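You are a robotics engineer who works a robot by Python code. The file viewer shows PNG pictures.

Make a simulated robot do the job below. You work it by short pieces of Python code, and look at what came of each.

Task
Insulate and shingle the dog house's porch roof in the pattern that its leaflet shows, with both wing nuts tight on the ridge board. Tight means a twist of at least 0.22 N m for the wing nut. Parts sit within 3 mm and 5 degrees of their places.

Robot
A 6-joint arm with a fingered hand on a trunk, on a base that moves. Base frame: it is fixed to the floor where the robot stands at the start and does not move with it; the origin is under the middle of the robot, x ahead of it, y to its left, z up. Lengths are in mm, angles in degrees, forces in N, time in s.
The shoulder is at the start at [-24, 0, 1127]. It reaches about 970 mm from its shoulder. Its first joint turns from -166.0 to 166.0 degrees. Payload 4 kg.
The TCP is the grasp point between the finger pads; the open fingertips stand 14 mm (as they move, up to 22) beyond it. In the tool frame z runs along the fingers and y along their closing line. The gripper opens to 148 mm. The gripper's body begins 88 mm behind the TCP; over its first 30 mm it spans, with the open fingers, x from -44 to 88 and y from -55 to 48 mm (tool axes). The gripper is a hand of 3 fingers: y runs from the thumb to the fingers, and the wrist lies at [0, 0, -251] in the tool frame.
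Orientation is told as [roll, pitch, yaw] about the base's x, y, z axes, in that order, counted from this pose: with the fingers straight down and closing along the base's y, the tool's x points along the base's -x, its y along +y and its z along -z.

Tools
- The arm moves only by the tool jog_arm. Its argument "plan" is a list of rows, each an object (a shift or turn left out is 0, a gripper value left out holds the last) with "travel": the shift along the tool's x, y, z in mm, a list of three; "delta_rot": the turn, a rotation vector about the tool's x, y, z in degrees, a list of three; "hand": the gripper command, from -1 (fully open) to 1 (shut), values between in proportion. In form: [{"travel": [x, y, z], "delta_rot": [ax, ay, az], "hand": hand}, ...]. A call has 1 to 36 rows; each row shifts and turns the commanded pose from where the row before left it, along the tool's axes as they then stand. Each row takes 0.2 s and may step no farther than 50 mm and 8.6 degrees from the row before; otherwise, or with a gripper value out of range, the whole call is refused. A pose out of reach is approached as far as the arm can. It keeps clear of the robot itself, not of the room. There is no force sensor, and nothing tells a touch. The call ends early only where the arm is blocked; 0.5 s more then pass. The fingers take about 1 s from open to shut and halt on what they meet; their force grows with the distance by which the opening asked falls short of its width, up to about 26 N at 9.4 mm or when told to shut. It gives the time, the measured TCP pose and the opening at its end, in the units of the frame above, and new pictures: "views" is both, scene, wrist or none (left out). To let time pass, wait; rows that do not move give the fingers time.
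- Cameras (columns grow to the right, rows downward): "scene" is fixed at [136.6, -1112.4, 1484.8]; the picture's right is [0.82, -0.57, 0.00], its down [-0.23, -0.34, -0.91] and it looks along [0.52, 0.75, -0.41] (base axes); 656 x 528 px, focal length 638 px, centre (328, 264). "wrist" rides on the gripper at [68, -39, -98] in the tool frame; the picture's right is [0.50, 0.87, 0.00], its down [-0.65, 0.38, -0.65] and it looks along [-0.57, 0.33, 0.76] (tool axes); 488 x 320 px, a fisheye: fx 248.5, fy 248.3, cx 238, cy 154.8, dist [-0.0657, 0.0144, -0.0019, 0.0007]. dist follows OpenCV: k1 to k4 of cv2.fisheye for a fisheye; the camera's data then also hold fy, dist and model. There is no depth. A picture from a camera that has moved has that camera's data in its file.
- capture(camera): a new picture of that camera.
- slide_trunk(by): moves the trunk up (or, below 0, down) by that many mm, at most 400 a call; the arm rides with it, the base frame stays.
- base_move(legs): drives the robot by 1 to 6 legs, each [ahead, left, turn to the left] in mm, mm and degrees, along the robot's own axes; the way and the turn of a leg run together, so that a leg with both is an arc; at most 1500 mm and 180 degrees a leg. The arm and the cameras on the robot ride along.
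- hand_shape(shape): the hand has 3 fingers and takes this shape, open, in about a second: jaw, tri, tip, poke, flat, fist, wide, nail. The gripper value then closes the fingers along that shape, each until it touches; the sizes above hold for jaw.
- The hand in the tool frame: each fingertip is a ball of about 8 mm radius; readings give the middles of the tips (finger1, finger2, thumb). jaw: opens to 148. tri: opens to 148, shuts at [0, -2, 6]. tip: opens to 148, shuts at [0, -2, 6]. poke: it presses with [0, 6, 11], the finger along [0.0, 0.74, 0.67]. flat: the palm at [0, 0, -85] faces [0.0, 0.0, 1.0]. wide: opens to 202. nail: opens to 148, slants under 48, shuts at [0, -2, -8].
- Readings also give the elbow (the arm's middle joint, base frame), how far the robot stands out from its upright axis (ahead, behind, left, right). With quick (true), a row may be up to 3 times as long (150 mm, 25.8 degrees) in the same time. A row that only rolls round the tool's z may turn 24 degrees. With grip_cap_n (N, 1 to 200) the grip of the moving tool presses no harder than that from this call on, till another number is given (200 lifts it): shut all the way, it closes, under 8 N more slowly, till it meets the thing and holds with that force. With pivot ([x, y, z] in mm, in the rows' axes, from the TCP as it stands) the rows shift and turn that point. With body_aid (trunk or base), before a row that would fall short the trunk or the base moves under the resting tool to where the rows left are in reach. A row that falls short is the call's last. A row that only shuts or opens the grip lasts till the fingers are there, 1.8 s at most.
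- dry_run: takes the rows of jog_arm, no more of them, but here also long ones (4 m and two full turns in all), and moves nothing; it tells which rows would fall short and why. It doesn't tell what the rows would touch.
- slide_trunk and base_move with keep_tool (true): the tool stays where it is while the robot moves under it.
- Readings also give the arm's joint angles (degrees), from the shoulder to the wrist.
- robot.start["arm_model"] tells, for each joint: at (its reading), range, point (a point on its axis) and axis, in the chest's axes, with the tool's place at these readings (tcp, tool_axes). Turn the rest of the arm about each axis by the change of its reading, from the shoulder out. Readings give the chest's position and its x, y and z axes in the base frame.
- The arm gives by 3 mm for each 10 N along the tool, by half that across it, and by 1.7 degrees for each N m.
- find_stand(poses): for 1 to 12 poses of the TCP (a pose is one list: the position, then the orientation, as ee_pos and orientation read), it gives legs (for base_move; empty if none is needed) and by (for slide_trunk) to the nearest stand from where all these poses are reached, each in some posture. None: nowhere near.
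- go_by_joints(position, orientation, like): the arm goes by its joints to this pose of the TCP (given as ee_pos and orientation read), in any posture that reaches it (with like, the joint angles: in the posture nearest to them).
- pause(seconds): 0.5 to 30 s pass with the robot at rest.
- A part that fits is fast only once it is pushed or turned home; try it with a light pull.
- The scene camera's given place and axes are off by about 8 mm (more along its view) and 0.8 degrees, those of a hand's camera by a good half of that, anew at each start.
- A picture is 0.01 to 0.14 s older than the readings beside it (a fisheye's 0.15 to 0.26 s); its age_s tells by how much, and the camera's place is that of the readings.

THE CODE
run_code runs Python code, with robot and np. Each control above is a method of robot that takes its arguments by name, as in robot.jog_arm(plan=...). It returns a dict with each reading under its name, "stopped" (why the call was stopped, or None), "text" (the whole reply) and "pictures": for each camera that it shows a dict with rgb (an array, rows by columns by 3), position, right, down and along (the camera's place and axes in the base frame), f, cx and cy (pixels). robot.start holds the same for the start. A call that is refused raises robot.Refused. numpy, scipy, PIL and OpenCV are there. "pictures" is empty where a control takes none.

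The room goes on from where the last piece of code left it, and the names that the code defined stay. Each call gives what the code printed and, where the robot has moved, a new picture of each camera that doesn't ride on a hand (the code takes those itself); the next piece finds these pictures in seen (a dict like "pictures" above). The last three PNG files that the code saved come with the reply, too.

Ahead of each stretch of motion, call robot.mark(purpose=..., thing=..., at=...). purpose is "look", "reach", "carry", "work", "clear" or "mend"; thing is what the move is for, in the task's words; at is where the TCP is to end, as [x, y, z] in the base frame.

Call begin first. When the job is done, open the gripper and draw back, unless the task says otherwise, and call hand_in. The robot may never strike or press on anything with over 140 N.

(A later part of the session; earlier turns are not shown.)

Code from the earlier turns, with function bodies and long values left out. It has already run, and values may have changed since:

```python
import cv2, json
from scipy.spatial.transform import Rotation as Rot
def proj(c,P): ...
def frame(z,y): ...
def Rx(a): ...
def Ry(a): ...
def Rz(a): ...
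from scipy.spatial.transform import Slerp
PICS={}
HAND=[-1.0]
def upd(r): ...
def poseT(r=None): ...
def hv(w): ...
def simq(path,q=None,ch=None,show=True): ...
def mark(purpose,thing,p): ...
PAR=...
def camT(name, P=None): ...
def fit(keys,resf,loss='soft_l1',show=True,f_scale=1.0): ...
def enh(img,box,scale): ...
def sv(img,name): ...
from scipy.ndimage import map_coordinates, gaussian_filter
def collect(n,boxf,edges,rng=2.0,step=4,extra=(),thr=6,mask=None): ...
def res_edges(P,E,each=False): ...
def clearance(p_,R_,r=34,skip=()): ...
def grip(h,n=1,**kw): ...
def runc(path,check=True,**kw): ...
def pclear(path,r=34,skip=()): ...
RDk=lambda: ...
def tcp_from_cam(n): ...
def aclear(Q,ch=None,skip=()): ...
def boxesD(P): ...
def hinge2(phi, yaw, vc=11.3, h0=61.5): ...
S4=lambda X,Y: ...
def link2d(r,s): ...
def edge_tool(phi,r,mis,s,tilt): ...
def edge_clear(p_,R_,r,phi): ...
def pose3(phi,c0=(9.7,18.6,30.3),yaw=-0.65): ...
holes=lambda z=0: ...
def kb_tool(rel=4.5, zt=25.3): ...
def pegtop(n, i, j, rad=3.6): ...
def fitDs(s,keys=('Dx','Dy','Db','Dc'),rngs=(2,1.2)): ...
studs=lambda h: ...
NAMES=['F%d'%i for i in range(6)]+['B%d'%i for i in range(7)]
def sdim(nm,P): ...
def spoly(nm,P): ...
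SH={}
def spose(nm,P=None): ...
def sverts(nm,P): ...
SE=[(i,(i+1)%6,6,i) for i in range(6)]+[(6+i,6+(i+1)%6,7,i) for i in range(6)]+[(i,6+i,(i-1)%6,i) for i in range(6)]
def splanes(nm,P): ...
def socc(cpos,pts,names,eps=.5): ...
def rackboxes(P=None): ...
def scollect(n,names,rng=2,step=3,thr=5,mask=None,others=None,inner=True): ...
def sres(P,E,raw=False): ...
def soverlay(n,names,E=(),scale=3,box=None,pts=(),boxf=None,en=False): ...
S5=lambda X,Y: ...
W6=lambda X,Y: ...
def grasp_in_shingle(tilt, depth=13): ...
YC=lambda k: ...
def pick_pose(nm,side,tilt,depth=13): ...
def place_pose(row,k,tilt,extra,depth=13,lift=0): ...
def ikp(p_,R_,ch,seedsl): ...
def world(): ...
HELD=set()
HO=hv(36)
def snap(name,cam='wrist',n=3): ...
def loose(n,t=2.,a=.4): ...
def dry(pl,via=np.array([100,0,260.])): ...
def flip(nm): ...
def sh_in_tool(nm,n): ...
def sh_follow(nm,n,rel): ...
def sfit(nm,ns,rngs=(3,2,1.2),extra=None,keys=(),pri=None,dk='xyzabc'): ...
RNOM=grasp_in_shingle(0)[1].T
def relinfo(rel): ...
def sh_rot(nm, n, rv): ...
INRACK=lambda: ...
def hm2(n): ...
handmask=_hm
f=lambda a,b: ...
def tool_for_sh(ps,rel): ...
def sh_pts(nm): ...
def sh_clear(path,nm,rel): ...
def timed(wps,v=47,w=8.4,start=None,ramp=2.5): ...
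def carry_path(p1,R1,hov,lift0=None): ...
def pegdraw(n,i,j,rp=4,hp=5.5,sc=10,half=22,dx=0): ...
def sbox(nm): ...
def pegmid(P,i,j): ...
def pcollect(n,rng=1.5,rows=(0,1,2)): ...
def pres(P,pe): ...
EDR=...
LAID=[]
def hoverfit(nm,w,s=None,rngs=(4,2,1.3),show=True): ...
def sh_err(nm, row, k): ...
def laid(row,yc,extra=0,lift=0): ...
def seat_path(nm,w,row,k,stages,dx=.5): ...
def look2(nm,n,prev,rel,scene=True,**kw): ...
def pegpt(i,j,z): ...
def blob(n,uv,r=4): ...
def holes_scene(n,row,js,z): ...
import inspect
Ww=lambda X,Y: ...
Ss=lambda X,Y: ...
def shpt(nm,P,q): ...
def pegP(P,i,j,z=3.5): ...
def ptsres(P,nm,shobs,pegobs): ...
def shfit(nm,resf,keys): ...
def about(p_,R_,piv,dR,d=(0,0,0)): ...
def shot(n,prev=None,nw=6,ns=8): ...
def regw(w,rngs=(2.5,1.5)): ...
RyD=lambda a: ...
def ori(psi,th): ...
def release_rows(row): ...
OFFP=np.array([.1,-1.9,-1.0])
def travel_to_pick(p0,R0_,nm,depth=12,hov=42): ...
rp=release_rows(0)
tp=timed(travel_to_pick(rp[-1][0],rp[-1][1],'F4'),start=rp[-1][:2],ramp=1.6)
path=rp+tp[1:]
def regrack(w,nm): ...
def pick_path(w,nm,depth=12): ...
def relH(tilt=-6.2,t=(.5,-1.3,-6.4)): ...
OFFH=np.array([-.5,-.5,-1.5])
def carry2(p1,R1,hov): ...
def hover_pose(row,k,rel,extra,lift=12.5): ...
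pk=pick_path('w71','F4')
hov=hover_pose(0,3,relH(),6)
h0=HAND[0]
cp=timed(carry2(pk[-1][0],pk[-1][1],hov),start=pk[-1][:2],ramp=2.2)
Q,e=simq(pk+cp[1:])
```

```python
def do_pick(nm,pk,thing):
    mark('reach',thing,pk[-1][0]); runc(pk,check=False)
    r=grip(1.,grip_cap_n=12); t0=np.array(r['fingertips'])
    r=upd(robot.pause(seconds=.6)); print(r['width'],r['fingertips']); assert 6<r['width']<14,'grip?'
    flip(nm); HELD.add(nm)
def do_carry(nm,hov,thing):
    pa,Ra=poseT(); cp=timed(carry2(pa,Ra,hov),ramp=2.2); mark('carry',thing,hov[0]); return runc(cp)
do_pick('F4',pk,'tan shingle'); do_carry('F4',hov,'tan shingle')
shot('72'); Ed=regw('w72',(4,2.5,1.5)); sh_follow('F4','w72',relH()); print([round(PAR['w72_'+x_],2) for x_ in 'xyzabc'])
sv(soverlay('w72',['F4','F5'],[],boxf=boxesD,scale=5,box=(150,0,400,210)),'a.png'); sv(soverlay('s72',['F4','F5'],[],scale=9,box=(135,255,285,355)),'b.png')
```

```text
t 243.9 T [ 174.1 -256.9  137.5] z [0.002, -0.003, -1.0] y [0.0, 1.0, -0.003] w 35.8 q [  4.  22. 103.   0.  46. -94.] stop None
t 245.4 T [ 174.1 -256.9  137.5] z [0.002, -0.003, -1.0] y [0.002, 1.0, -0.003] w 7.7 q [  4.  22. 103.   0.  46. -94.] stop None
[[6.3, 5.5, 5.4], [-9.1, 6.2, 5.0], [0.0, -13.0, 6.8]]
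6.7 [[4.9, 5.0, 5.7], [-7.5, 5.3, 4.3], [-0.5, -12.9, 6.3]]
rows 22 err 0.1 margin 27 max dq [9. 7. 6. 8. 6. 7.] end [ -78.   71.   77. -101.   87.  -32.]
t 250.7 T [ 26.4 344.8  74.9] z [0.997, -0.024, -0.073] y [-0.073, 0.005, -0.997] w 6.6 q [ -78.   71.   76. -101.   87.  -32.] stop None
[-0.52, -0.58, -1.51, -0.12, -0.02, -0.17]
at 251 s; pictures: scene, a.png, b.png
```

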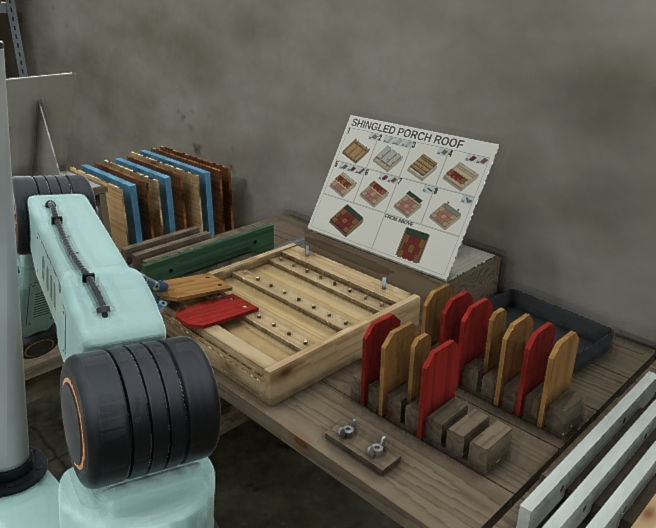

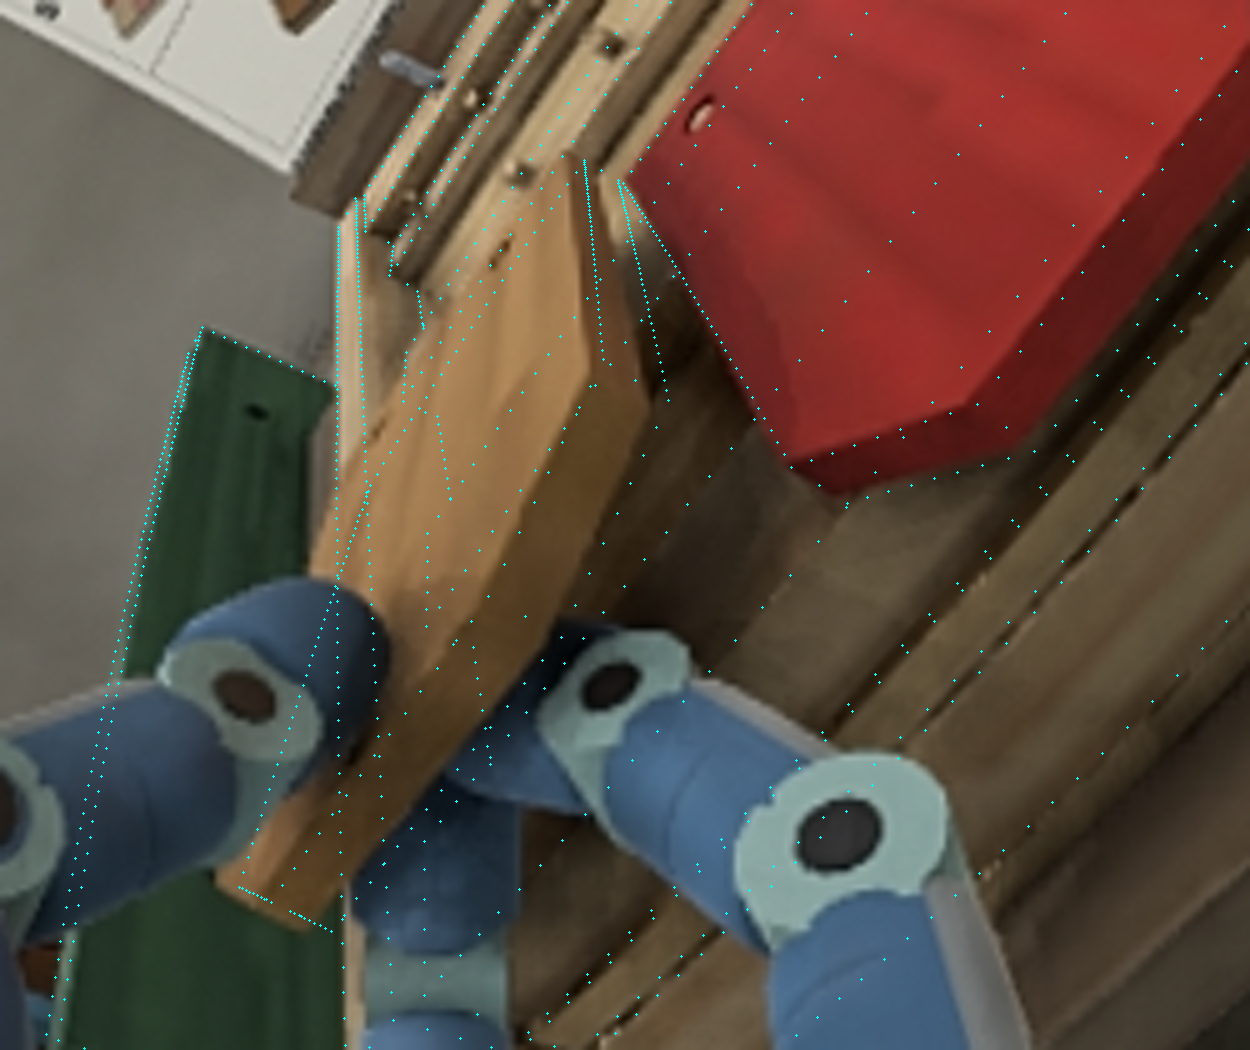

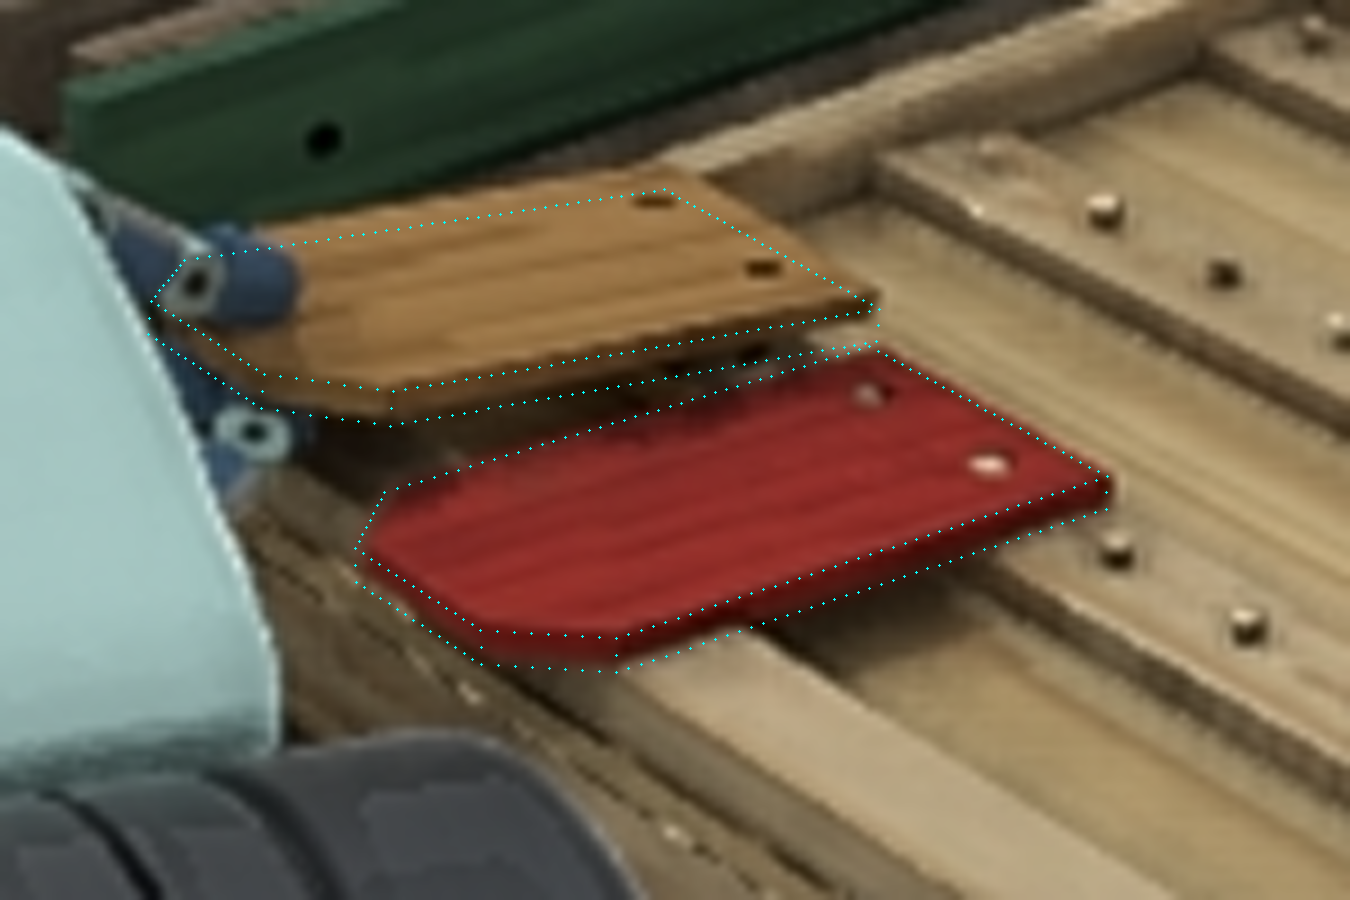

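```python
from scipy.optimize import differential_evolution
def holesq(nm): return np.array([[132.75,0,8.]]) if sdim(nm,PAR)[0]<60 else np.array([[132.75,-22.5,8.],[132.75,22.5,8.]])
def sh_samples(nm,n,step=3.):
    c=camT(n); mask=cv2.dilate(handmask(n),np.ones((3,3),np.uint8)); V=sverts(nm,PAR); N,D=splanes(nm,PAR); vis=N@c['position']-D>0; p_,R_=spose(nm); PP=[];DD=[];WW=[]
    for a,b,f1,f2 in SE:
        if not(vis[f1] or vis[f2]): continue
        uv=proj(c,V[[a,b]]); L=np.linalg.norm(uv[1]-uv[0])
        if L<5: continue
        t=np.linspace(1.5/L,1-1.5/L,max(2,int(L/step))); PP.append(V[a]+t[:,None]*(V[b]-V[a])); DD.append(np.tile((V[b]-V[a])/np.linalg.norm(V[b]-V[a]),(len(t),1))); WW.append(np.full(len(t),1/np.sqrt(max(1,len(t)/6))))
    PP,DD,WW=map(np.concatenate,(PP,DD,WW)); uv=proj(c,PP); H_,W_=mask.shape; ok=(uv[:,0]>5)&(uv[:,0]<W_-6)&(uv[:,1]>5)&(uv[:,1]<H_-6)
    ok[ok]&=mask[uv[ok,1].round().astype(int),uv[ok,0].round().astype(int)]==0
    ok&=~socc(c['position'],PP,[o for o in NAMES if o!=nm])
    tg=proj(c,PP+DD*.5)-uv; tg/=np.linalg.norm(tg,axis=1)[:,None]
    return c,(PP[ok]-p_)@R_,np.c_[-tg[ok,1],tg[ok,0]],WW[ok]
def inhand(nm,ns,b=(2.5,3,3,4,6,5),seed=0):
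    p0,R0_=spose(nm); piv=np.array([12,0,4.]); D_=[]
    for n in ns:
        c,q,nr,ww=sh_samples(nm,n); im=np.log(c['rgb'].astype(float)+12)
        gx=gaussian_filter(im,(.8,.8,0),order=(0,1,0)); gy=gaussian_filter(im,(.8,.8,0),order=(1,0,0)); L=im.mean(2); dog=gaussian_filter(L,2.)-gaussian_filter(L,.8)
        D_.append((c,q,nr,ww,np.concatenate([gx,gy],2).astype(np.float32),dog.astype(np.float32)))
    hq=holesq(nm)
    def bil(A,uv):
        x=np.clip(uv[:,0],0,A.shape[1]-1.01); y=np.clip(uv[:,1],0,A.shape[0]-1.01); i=y.astype(int); j=x.astype(int); a=(y-i); b_=(x-j)
        if A.ndim==3: a=a[:,None]; b_=b_[:,None]
        return A[i,j]*(1-a)*(1-b_)+A[i+1,j]*a*(1-b_)+A[i,j+1]*(1-a)*b_+A[i+1,j+1]*a*b_
    def pose(x):
        dR=Rot.from_rotvec(np.radians(x[3:])).as_matrix(); return p0+R0_@(piv+x[:3]-dR@piv),R0_@dR
    def f(x):
        p_,R_=pose(x); s=0
        for c,q,nr,ww,G,dog in D_:
            uv=proj(c,p_+np.r_[q,hq]@R_.T); g=bil(G,uv[:len(q)]); m=np.linalg.norm(g[:,:3]*nr[:,:1]+g[:,3:]*nr[:,1:],axis=1)
            s+=(ww*m/(m+.12)).sum()+ (np.clip(bil(dog,uv[len(q):]),-.1,.15)*25).sum()
        return -s
    o=differential_evolution(f,[(-v,v) for v in b],popsize=14,maxiter=90,tol=1e-3,seed=seed,polish=False); SH[nm]=pose(o.x); print('search',o.x.round(1),round(o.fun,1))
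def darkblob(n,uv,rad=2.):
    L=np.log(PICS[n]['rgb'].astype(float)+12).mean(2); dog=gaussian_filter(L,2.2)-gaussian_filter(L,.9); g=np.arange(-rad,rad+.01,.1); X,Y=np.meshgrid(uv[0]+g,uv[1]+g)
    v=map_coordinates(dog,[Y,X],order=3); i=np.unravel_index(v.argmax(),v.shape); return np.array([X[i],Y[i]]),v[i],0<i[0]<len(g)-1 and 0<i[1]<len(g)-1
def finefit(nm,w,s=None,rngs=(1.5,1.2)):
    wk=[w+'_'+x for x in 'xyzabc']; ns=[w]+([s] if s else [])
    for rng in rngs:
        ex=[sbox(k) for k in NAMES]; Ed=collect(w,boxesD,EDR,rng+.3,thr=4,extra=ex); pe=pcollect(w,rng); El=scollect(w,LAID,rng,thr=5,inner=False)
        E=sum([scollect(n,[nm],rng,thr=4) for n in ns],[]); ho=[]
        for n in ns:
            for q in holesq(nm):
                uv,v,ok=darkblob(n,proj(camT(n),shpt(nm,PAR,q))[0])
                if ok and v>.03: ho.append((n,q,uv,.3 if n[0]=='s' else .6))
        sd=shfit(nm,lambda P:np.r_[res_edges(P,Ed),pres(P,pe),sres(P,El)*.5,sres(P,E),ptsres(P,nm,ho,[]) if ho else []],wk)
    print('reg',[round(PAR[k],2) for k in wk],'pegs',np.round(pres(PAR,pe)*.3,1).tolist(),'rms',round(sres(PAR,E,True).std(),2),'holes',[(h[0],(h[2]-proj(camT(h[0]),shpt(nm,PAR,h[1]))[0]).round(1).tolist()) for h in ho])
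    return E
def showsh(nm,w,s,E=()):
    sv(soverlay(w,[nm]+LAID,E,scale=5,box=(150,0,400,210),pts=np.r_[shpt(nm,PAR,holesq(nm)),[pegP(PAR,i,j) for i in range(3) for j in range(8)]]),'a.png')
    if s:
        m=proj(camT(s),shpt(nm,PAR,[75,0,4]))[0].round().astype(int); sv(soverlay(s,[nm]+LAID,E,scale=9,box=(m[0]-70,m[1]-45,m[0]+80,m[1]+50)),'b.png')
E=sfit('F5',['w72','s72'],rngs=(2,1.3),pri=dict(x=1,y=1,z=.5,a=.5,b=.5,c=1)); sh_err('F5',0,1)
inhand('F4',['w72','s72']); sh_err('F4',0,3); E=finefit('F4','w72','s72'); sh_err('F4',0,3); relinfo(sh_in_tool('F4','w72')); showsh('F4','w72','s72',E)
```

```text
F5 n 179 rms 0.46
F5 holes off [-0.  -0.5  0.5] roll,pitch,yaw [-0.2  0.1 -0.5]
search [-0.8  1.8  2.   1.8 -1.8 -0.6] -92.9
F4 holes off [ 2.  -0.6 16.3] roll,pitch,yaw [ 1.8  4.3 -1.2]
reg [-0.69, -0.57, -1.41, -0.11, -0.04, -0.22] pegs [0.0, 0.0, -0.4] rms 0.36 holes [('w72', [0.7, -1.1]), ('w72', [-1.0, 1.2]), ('s72', [-0.1, -0.1]), ('s72', [-0.4, 0.1])]
F4 holes off [ 2.6 -0.7 16.2] roll,pitch,yaw [ 1.8  4.3 -1.5]
tail in tool [-2.2 -2.7 -6.2] tilt [-4.4  0.9  1.8]
at 251 s; pictures: a.png, b.png
```

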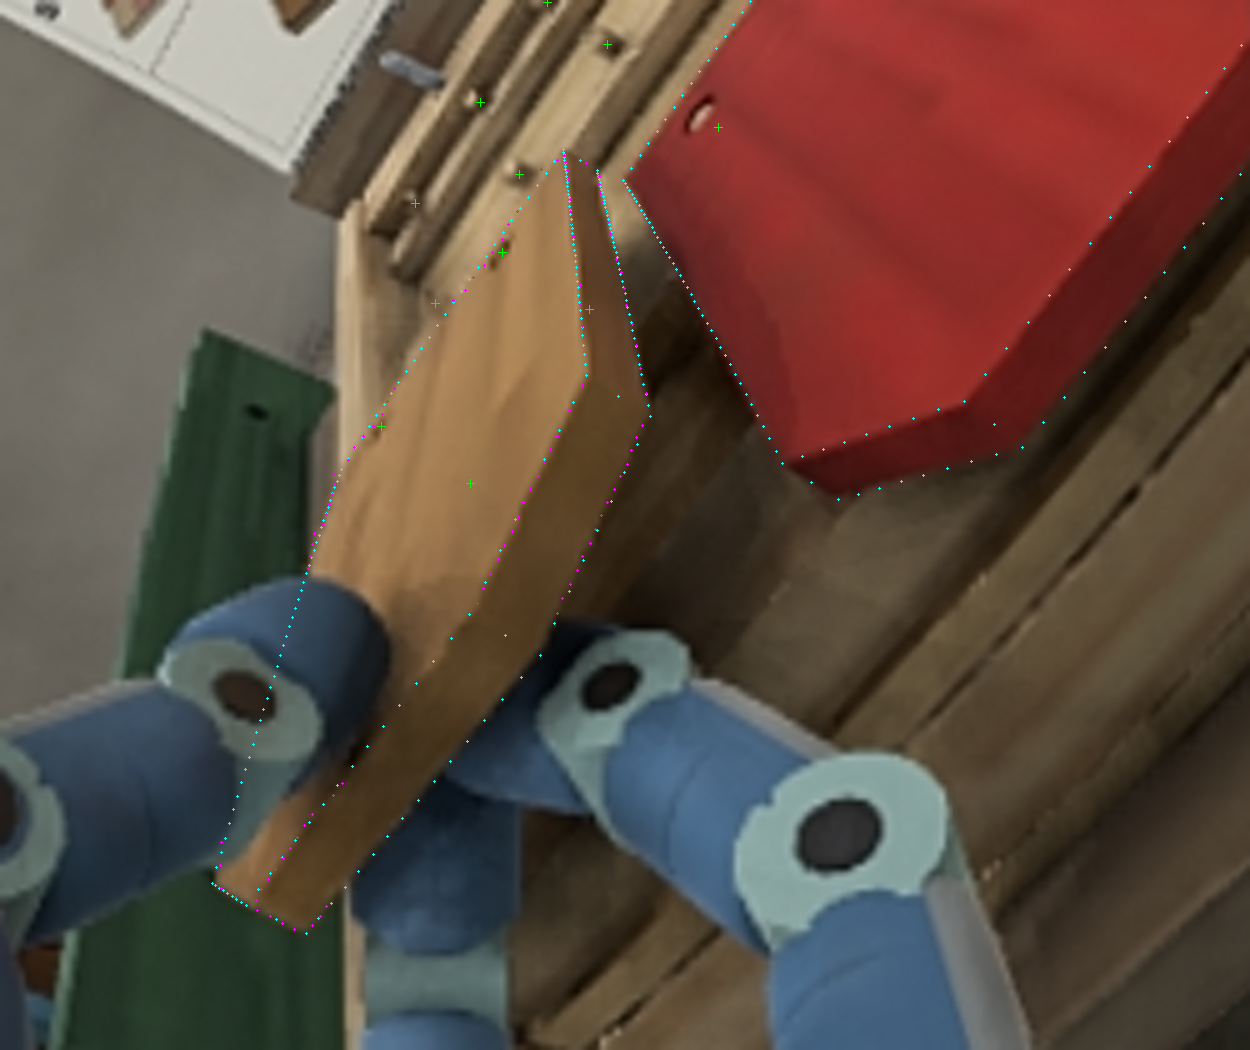

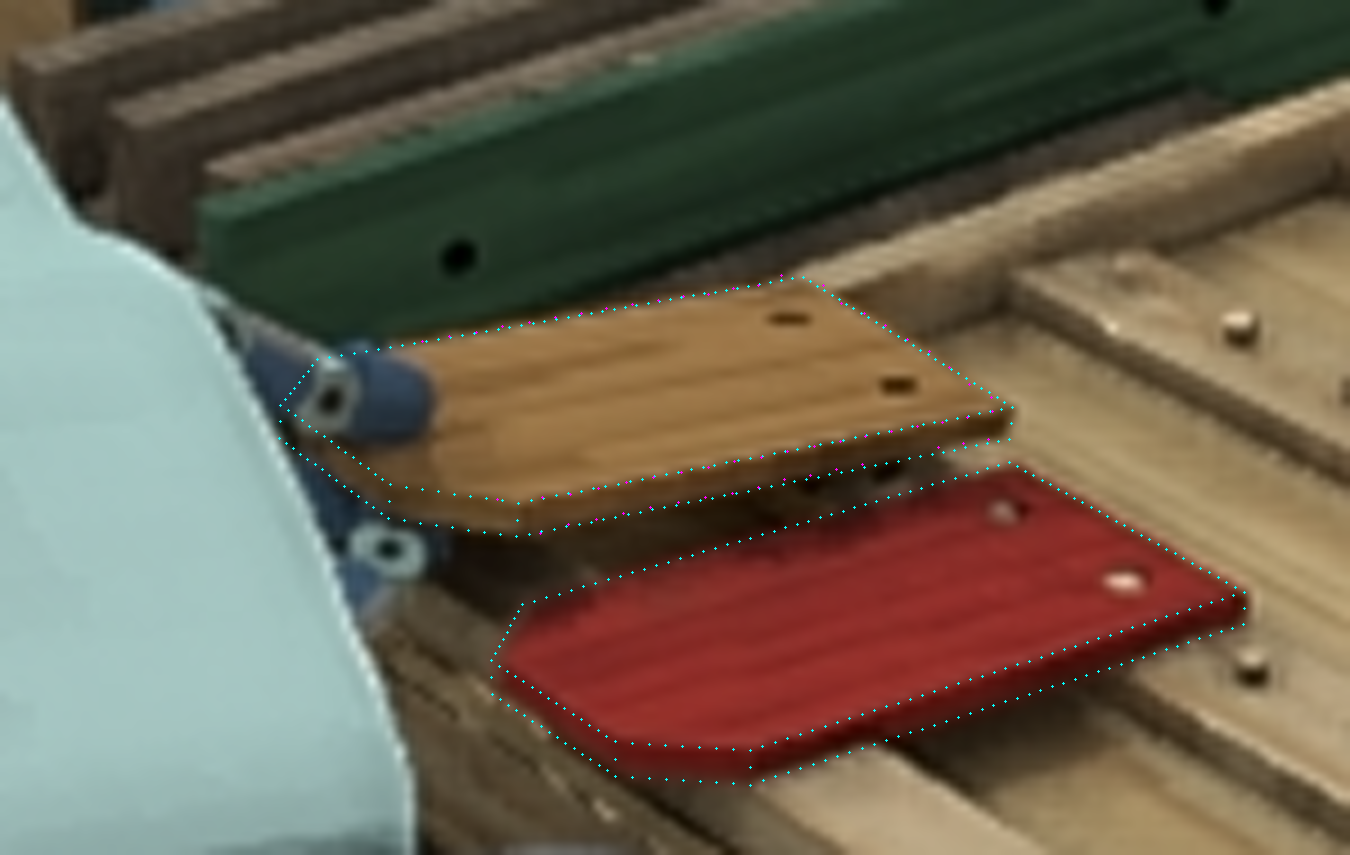

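```python
def seat2(nm,w,row,k,stages,dx=.5,dy=-.2):
    rel=sh_in_tool(nm,w); pc,Rc=tcp_from_cam(w); pa,Ra=poseT(); path=[(pa,Ra,1.)]
    for ex,lift,n in stages:
        ps=laid(row,YC(k),ex,lift); pt,Rt_=tool_for_sh((ps[0]+RDk()@[dx,dy,0],ps[1]),rel); dR=Rt_@Rc.T; tgt=(pa+pt-pc,dR@Ra)
        p1,R1,_=path[-1]; sl=Slerp([0,1],Rot.from_matrix([R1,tgt[1]]))
        for t in np.arange(1,n+1)/n: path.append((p1+(tgt[0]-p1)*t,sl(t).as_matrix(),1.))
    return path,rel
def check(nm,n,prev,rel,row,k,extra):
    shot(n,prev); w,s='w'+n,'s'+n
    regw(w,(4,2.5,1.5)); sh_follow(nm,w,rel)
    # start the search with the head on the batten or on the peg tops
    d,a=sh_err(nm,row,k); p_,R_=SH[nm]; piv=p_+R_@[12,0,4]; dR=R_@Ry(np.degrees((d[2]-4)/121.))@R_.T; SH[nm]=(piv+dR@(p_-piv),dR@R_)
    inhand(nm,[w,s],b=(1.5,2,2,3,3,2.5)); E=finefit(nm,w,s); d,a=sh_err(nm,row,k); relinfo(sh_in_tool(nm,w)); showsh(nm,w,s,())
    m=proj(camT(s),shpt(nm,PAR,[125,0,4]))[0].round().astype(int); sv(enh(PICS[s]['rgb'],(m[0]-30,m[1]-22,m[0]+30,m[1]+22),14),'c.png'); return d,a
path,rel=seat2('F4','w72',0,3,[(6,10,2),(7,2,3),(9,-2.2,1)])
print([clearance(p_+OFFH,R_,10)[:2] for p_,R_,h in path])
mark('carry','tan shingle',path[-1][0]); r=runc(path)
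check('F4','73','72',rel,0,3,7)
```

```text
[(9.5, 'eave'), (8.9, 'eave'), (8.3, 'F5'), (6.6, 'eave'), (4.8, 'eave'), (3.0, 'eave'), (2.8, 'eave')]
rows 6 err 0.2 margin 28 max dq [0. 1. 2. 1. 2. 0.] end [ -78.   68.   80. -100.   82.  -33.]
t 252.9 T [ 24.3 343.1  68. ] z [0.987, 0.004, -0.158] y [-0.158, -0.031, -0.987] w 6.7 q [ -78.   68.   80. -100.   82.  -33.] stop None
F4 holes off [-0.2 -0.  -1.9] roll,pitch,yaw [-0.1  9.1 -0. ]
search [-0.2 -0.6 -0.2  0.2  0.9  0.6] -86.8
reg [-0.56, -0.43, -0.6, 0.08, 0.03, -0.34] pegs [0.3, 0.3] rms 0.41 holes [('w73', [-0.1, -0.2]), ('w73', [-0.1, 0.5]), ('s73', [0.5, -0.3]), ('s73', [0.2, -0.0])]
F4 holes off [0.5 0.5 1.8] roll,pitch,yaw [0.4 7.2 0.2]
tail in tool [-2.2 -2.  -5.7] tilt [-2.5  0.7  2.1]
at 253 s; pictures: scene, a.png, b.png, c.png
```

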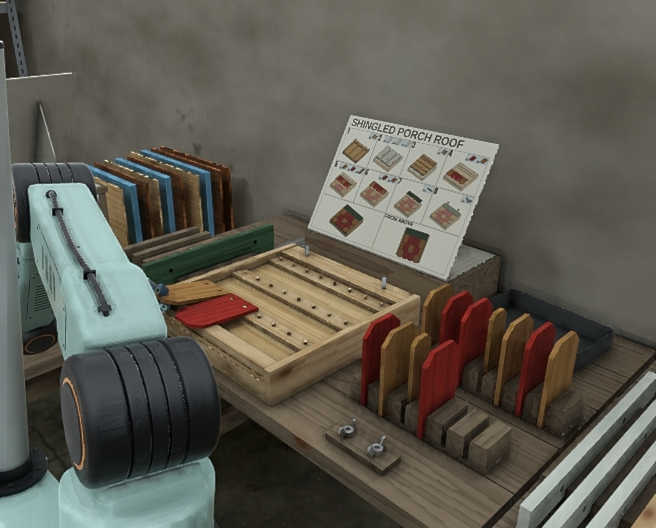

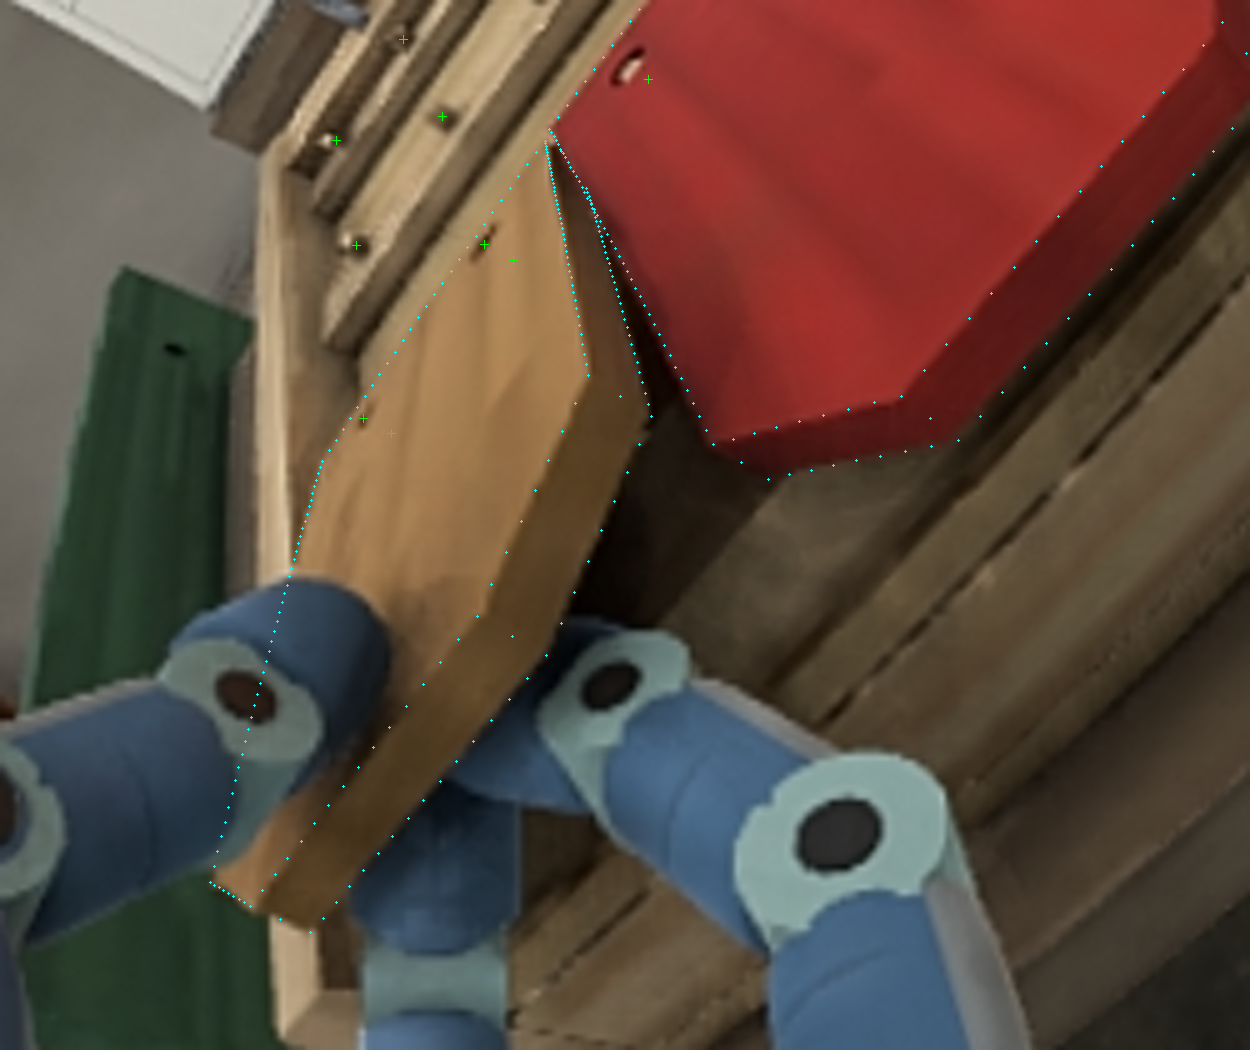

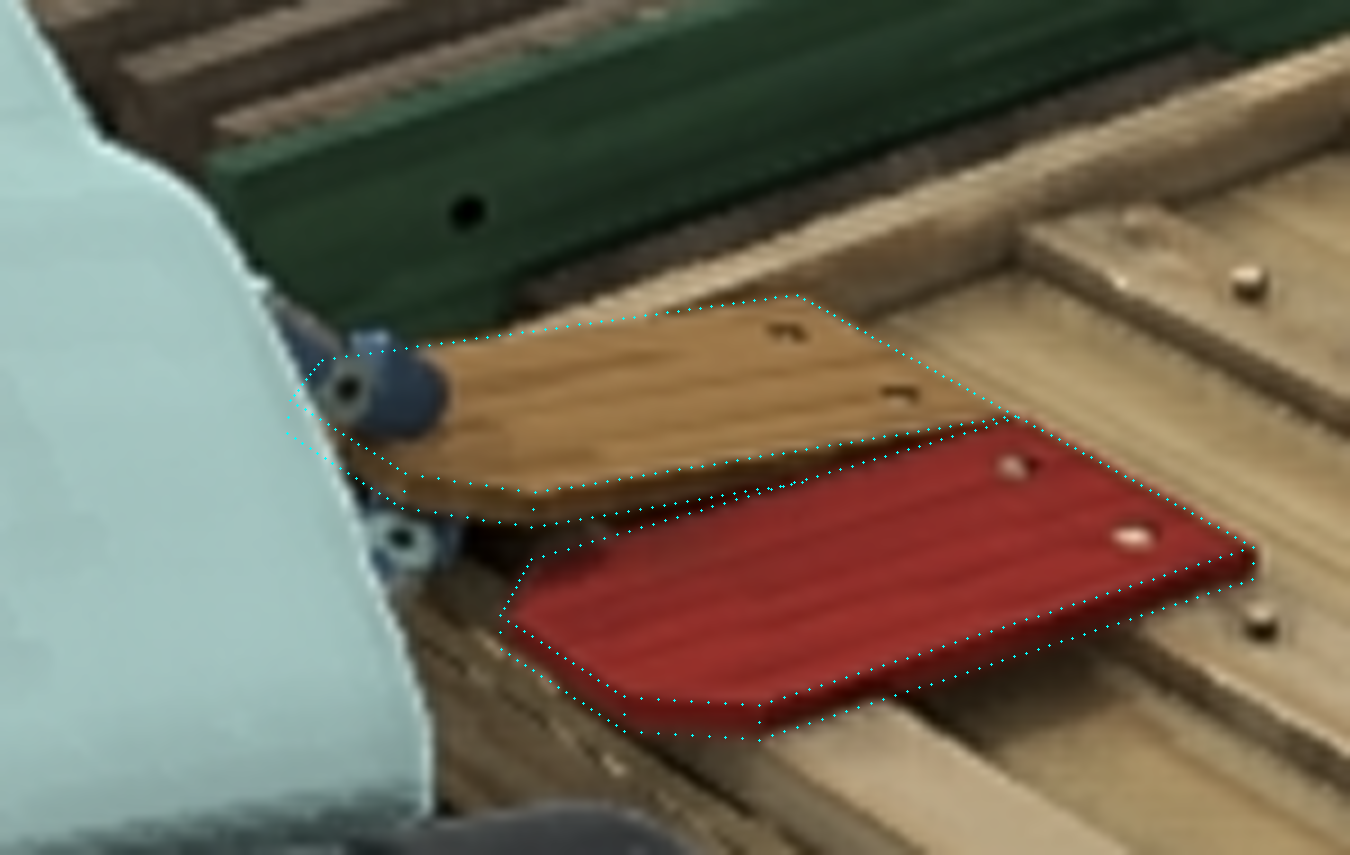

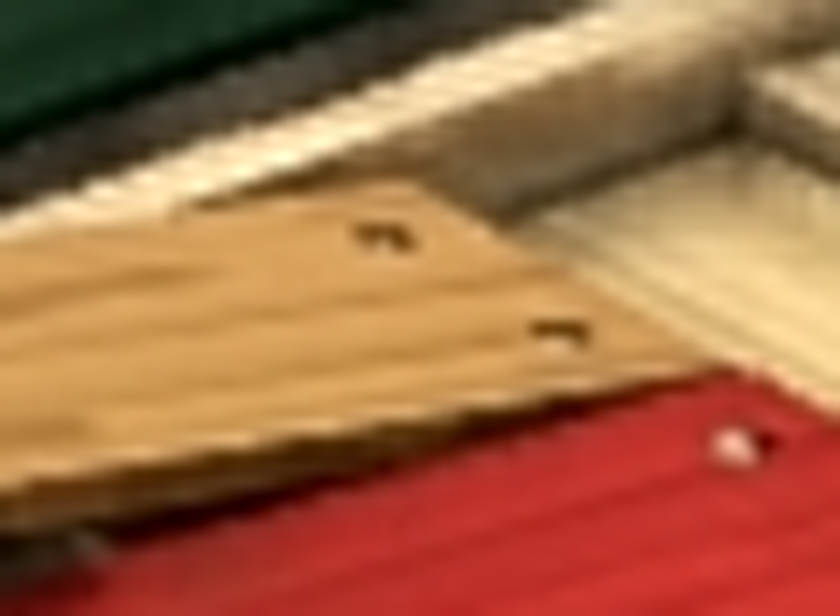

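```python
THING=lambda nm:('half tan shingle' if sdim(nm,PAR)[0]<60 else 'red shingle' if nm in('F0','F3','F5','B1','B2','B5') else 'tan shingle')
PLACE={'F5':(0,1),'F4':(0,3),'F3':(0,-1),'B6':(0,-3),'F2':(1,3.5),'B5':(1,2),'B4':(1,0),'B3':(1,-3.5),'B2':(1,-2),'F1':(2,3),'F0':(2,1),'B1':(2,-1),'B0':(2,-3)}
RELH=relH(-5.3,(-1,-2,-6.3))
def release_and_go(nm,nxt,n):
    row,k=PLACE[nm]; rp=release_rows(row); h0=HAND[0]; HAND[0]=rp[-1][2]
    tp=timed(travel_to_pick(rp[-1][0],rp[-1][1],nxt),start=rp[-1][:2],ramp=1.6); HAND[0]=h0
    SH[nm]=laid(row,YC(k)); HELD.discard(nm); Q,e=simq(rp+tp[1:]); c1=pclear(tp[1:]); c2=aclear(Q); print('clear',c1,c2); assert e<2 and c1[0]>5 and c2[0]>25
    mark('clear',THING(nm),rp[-1][0]); runc(rp,check=False); mark('reach',THING(nxt),tp[-1][0]); r=runc(tp,check=False); LAID.append(nm); assert not r['stopped']
    shot(n,ns=3); E=regrack('w'+n,nxt); sv(soverlay('w'+n,[k for k in NAMES if k not in LAID],scale=2),'c.png')
def pick_and_carry(nm,n0,n,extra,rel=None,lift=14,depth=12):
    rel=rel or RELH; row,k=PLACE[nm]; pk=pick_path('w'+n0,nm,depth); d=pk[-1][0]-pk[0][0]; assert abs(d[0])<5 and abs(d[1])<5 and -48<d[2]<-36
    hov=hover_pose(row,k,rel,extra,lift); HELD.add(nm); h0=HAND[0]; HAND[0]=1.
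    cp=timed(carry2(pk[-1][0],pk[-1][1],hov),start=pk[-1][:2],ramp=2.2); HAND[0]=h0; Q,e=simq(pk+cp[1:])
    c1=pclear(cp[1:]); c2=min(sh_clear(cp[3:-2],nm,relH(-4))); c3=aclear(Q); HELD.discard(nm); print('clear',c1,c2,c3); assert e<2 and c1[0]>4 and c2[0]>12 and c3[0]>25
    do_pick(nm,pk,THING(nm)); r=do_carry(nm,hov,THING(nm)); assert not r['stopped']
    hover_look(nm,n,rel)
def hover_look(nm,n,rel):
    row,k=PLACE[nm]; shot(n); w,s='w'+n,'s'+n
    for x_,d_ in zip('xyz',OFFH): PAR[w+'_'+x_]=d_
    sh_follow(nm,w,rel); regw(w,(4,2.5,1.5)); sh_follow(nm,w,rel); inhand(nm,[w,s]); sh_err(nm,row,k)
    if LAID: sfit(LAID[-1],[w,s],rngs=(2,1.3),pri=dict(x=1,y=1,z=.5,a=.5,b=.5,c=1)); sh_err(LAID[-1],*PLACE[LAID[-1]])
    E=finefit(nm,w,s); sh_err(nm,row,k); relinfo(sh_in_tool(nm,w)); showsh(nm,w,s,E)
release_and_go('F4','F3','74'); pick_and_carry('F3','74','75',6)
```

```text
rows 22 err 0.1 margin 29 max dq [ 9.  7.  6. 10.  5. 11.] end [ -0.  19. 101.  -0.  52. -89.]
clear (13.6, 'F4', 26) (184.3, 'F4', 13)
t 255.4 T [ -7.9 341.4  63. ] z [0.987, 0.006, -0.158] y [-0.158, -0.028, -0.987] w 36.7 q [-80.  69.  81. -98.  84. -32.] stop None
t 259.3 T [ 176.8 -219.4  179.1] z [0.002, 0.003, -1.0] y [-0.0, 1.0, 0.003] w 37.3 q [  0.  19. 101.   0.  52. -90.] stop None
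reg [1.31, -1.15, -0.33, 0.09, 0.19, -0.01] 623 0.36
F3 n 107 rms 0.41
tail moved [-0.1  0.1 -0.1] [-0.2  0.2  0.1]
pick step [ -2.3   1.7 -42.4]
rows 25 err 0.2 margin 19 max dq [8. 8. 4. 8. 6. 7.] end [ -73.   58.  116. -106.   91.   -5.]
clear (13.4, 'F2', 9) (24.1, 'F2') (188.4, 'F2', 13)
t 261.0 T [ 171.5 -219.1  136.2] z [-0.0, -0.005, -1.0] y [0.005, 1.0, -0.005] w 37.3 q [ -0.  22. 104.  -0.  46. -89.] stop None
t 262.5 T [ 171.6 -219.3  136.2] z [-0.0, -0.005, -1.0] y [0.005, 1.0, -0.005] w 10.4 q [ -0.  22. 104.  -0.  46. -89.] stop None
[[12.1, 7.6, 4.9], [-9.4, 6.8, 6.3], [0.3, -13.9, 5.5]]
9.6 [[6.6, 5.8, 3.7], [-5.8, 7.1, 3.7], [-0.3, -11.8, 5.6]]
rows 21 err 0.2 margin 19 max dq [8. 8. 4. 8. 6. 7.] end [ -73.   58.  116. -106.   91.   -5.]
t 267.6 T [ 19.  167.8  78.2] z [0.996, -0.017, -0.089] y [-0.089, 0.005, -0.996] w 9.3 q [ -73.   59.  116. -106.   91.   -5.] stop None
search [-0.5  0.8 -0.2 -1.3 -0.9  0.7] -93.8
F3 holes off [-2.8  2.6 16.5] roll,pitch,yaw [-1.3  5.3  0.5]
F4 n 82 rms 0.34
F4 holes off [ 1.5  0.2 -0.1] roll,pitch,yaw [-0.1 -0.1 -0.5]
reg [-1.36, -2.03, -0.46, -0.17, 0.14, -0.16] pegs [-1.0, -0.8, -0.6, -0.4, -0.2] rms 0.28 holes [('w75', [0.1, -0.3]), ('w75', [1.2, -1.7]), ('s75', [-0.0, -0.1]), ('s75', [0.3, 0.1])]
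F3 holes off [-3.   2.2 16.7] roll,pitch,yaw [-1.5  5.3  0.4]
tail in tool [-1.3 -1.8 -7. ] tilt [-4.4 -0.7 -1.4]
at 268 s; pictures: scene, c.png, a.png, b.png
```

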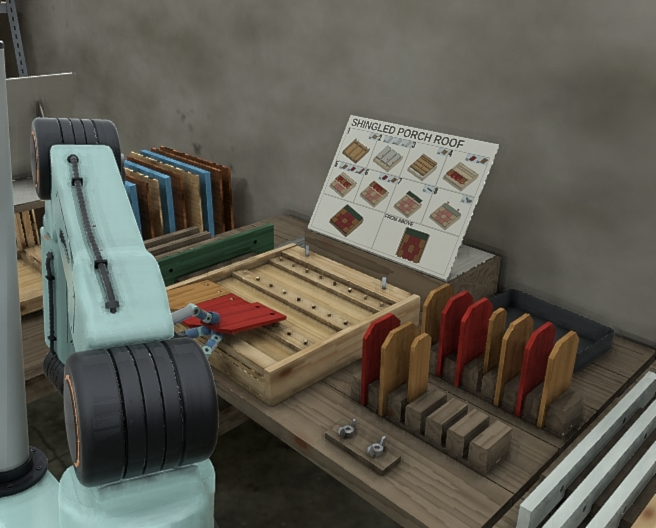

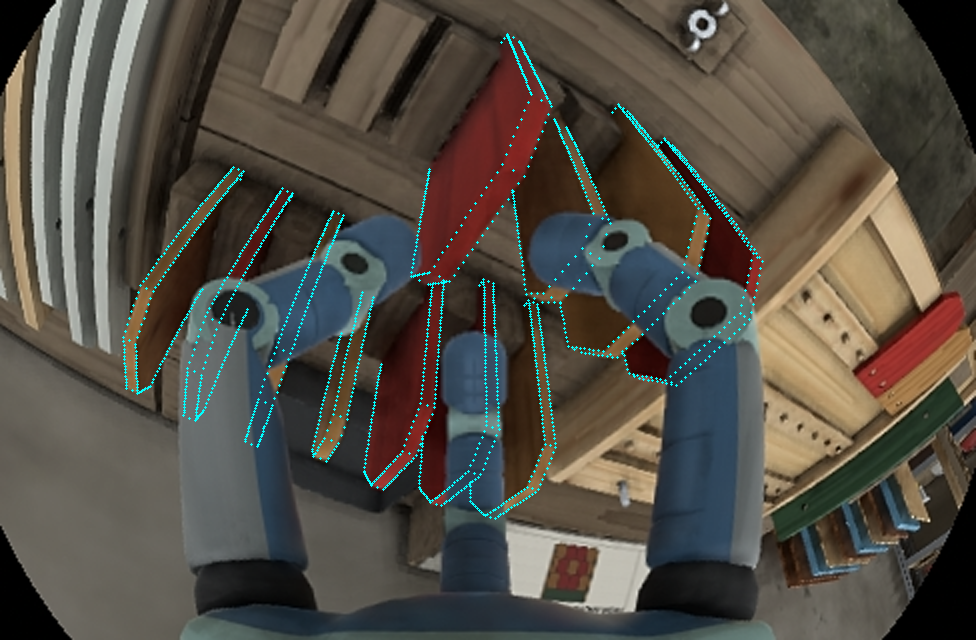

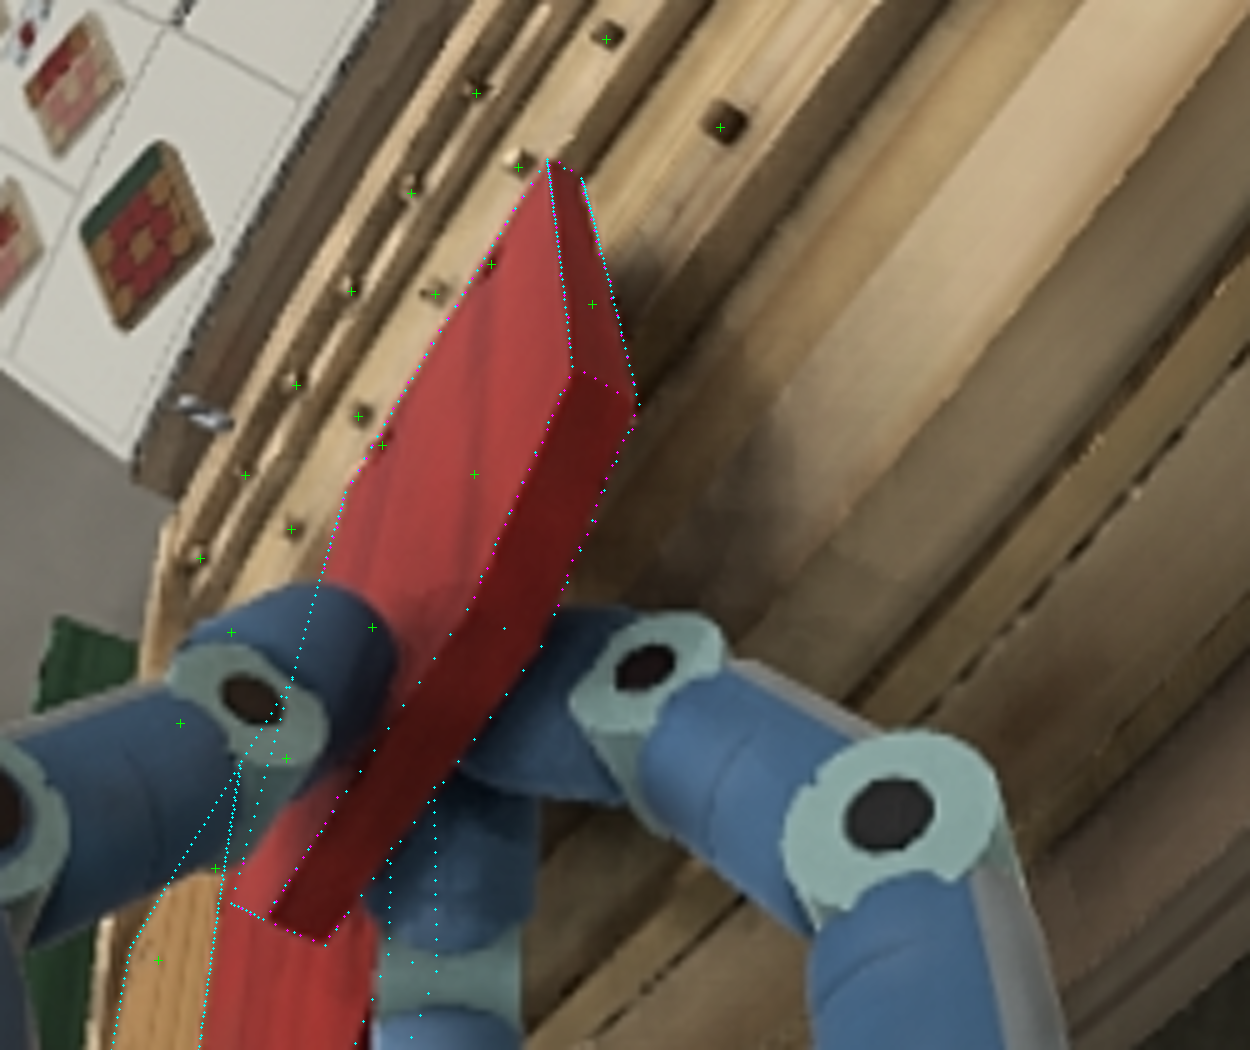

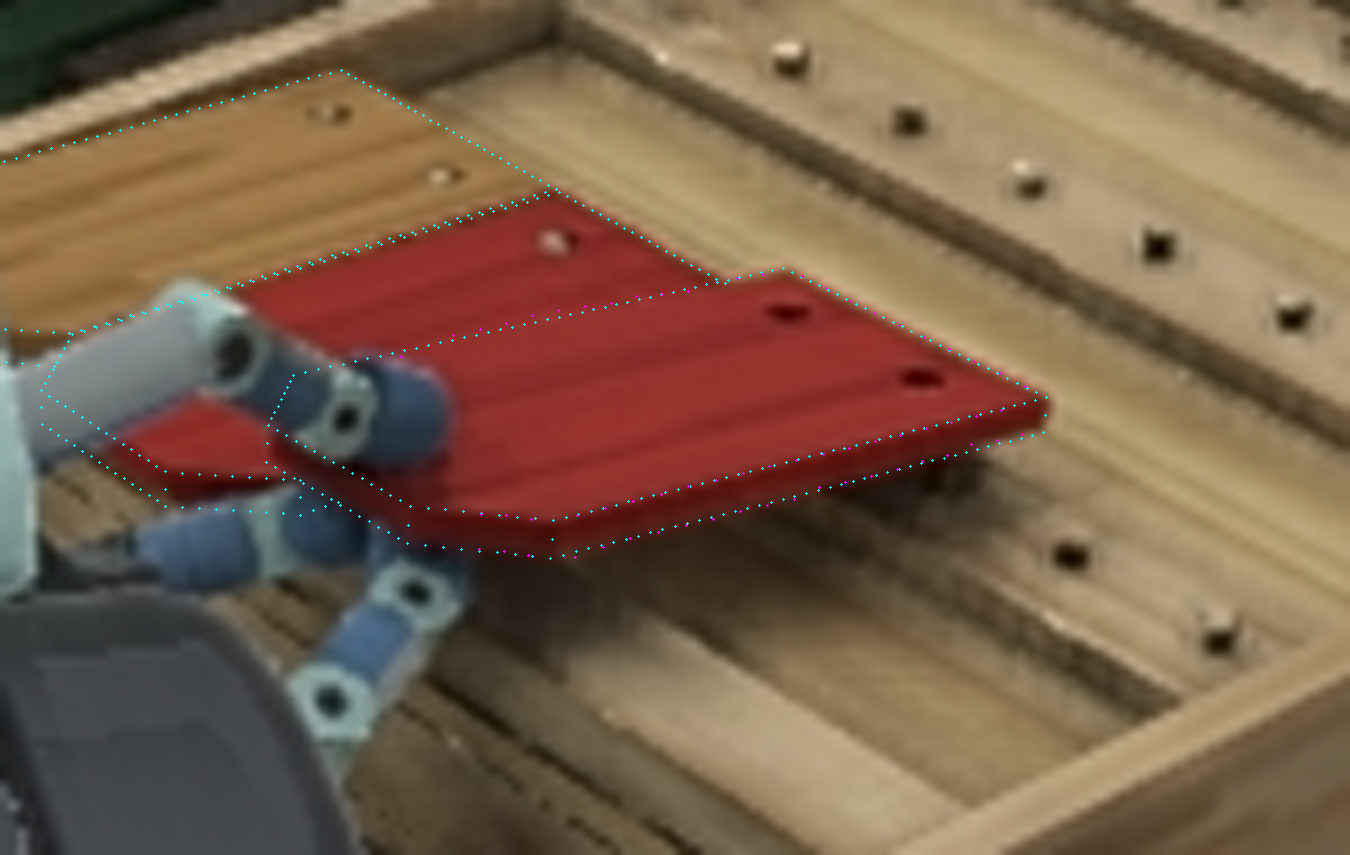

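```python
src=inspect.getsource(finefit).replace("res_edges(P,Ed),pres(P,pe),sres(P,El)*.5,sres(P,E)","res_edges(P,Ed)*.7,pres(P,pe)*1.8,sres(P,El)*.4,sres(P,E)"); FINE_SRC=src; exec(src)
E=finefit('F3','w75','s75'); sh_err('F3',0,-1)
def seat_and_check(nm,n0,n,stages,dx=.7,dy=-.2):
    row,k=PLACE[nm]; path,rel=seat2(nm,'w'+n0,row,k,stages,dx,dy); off=tcp_from_cam('w'+n0)[0]-poseT()[0]
    cl=[clearance(p_+off,R_,10)[:2] for p_,R_,h in path]; print(min(cl)); assert min(cl)[0]>0
    mark('carry',THING(nm),path[-1][0]); r=runc(path); return check(nm,n,n0,rel,row,k,0)
ST0=[(6,10,2),(7,2,3),(9,-2.2,1)]
seat_and_check('F3','75','76',ST0)
```

```text
reg [-1.34, -1.87, -0.55, -0.15, 0.13, -0.08] pegs [-0.9, -0.6, -0.5, -0.2, -0.1, 0.1] rms 0.28 holes [('w75', [0.1, -0.2]), ('w75', [1.2, -1.7]), ('s75', [0.1, -0.1]), ('s75', [0.4, 0.1])]
F3 holes off [-3.   2.5 16.7] roll,pitch,yaw [-1.5  5.3  0.5]
(3.6, 'eave')
rows 6 err 0.2 margin 24 max dq [0. 1. 1. 0. 2. 1.] end [ -73.   58.  116. -105.   87.   -4.]
t 269.7 T [ 24.  164.6  68.7] z [0.988, -0.023, -0.153] y [-0.152, 0.025, -0.988] w 9.3 q [ -72.   58.  116. -106.   87.   -4.] stop None
F3 holes off [ 0.4 -0.9 -0.9] roll,pitch,yaw [-0.2  8.8  0.2]
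search [ 0.   0.1 -0.1  0.4  0.7  0. ] -94.3
reg [-2.67, -1.95, -0.47, -0.1, 0.05, -0.14] pegs [-0.9, -0.8, -0.4, -0.3] rms 0.26 holes [('w76', [0.5, -0.9]), ('w76', [-1.0, 1.8]), ('s76', [0.2, -0.3]), ('s76', [0.2, -0.1])]
F3 holes off [ 0.2 -0.4  2.7] roll,pitch,yaw [-0.1  7.1  0.1]
tail in tool [-1.3 -1.4 -7.1] tilt [-2.7 -0.6 -1.2]
at 270 s; pictures: scene, a.png, b.png, c.png
```

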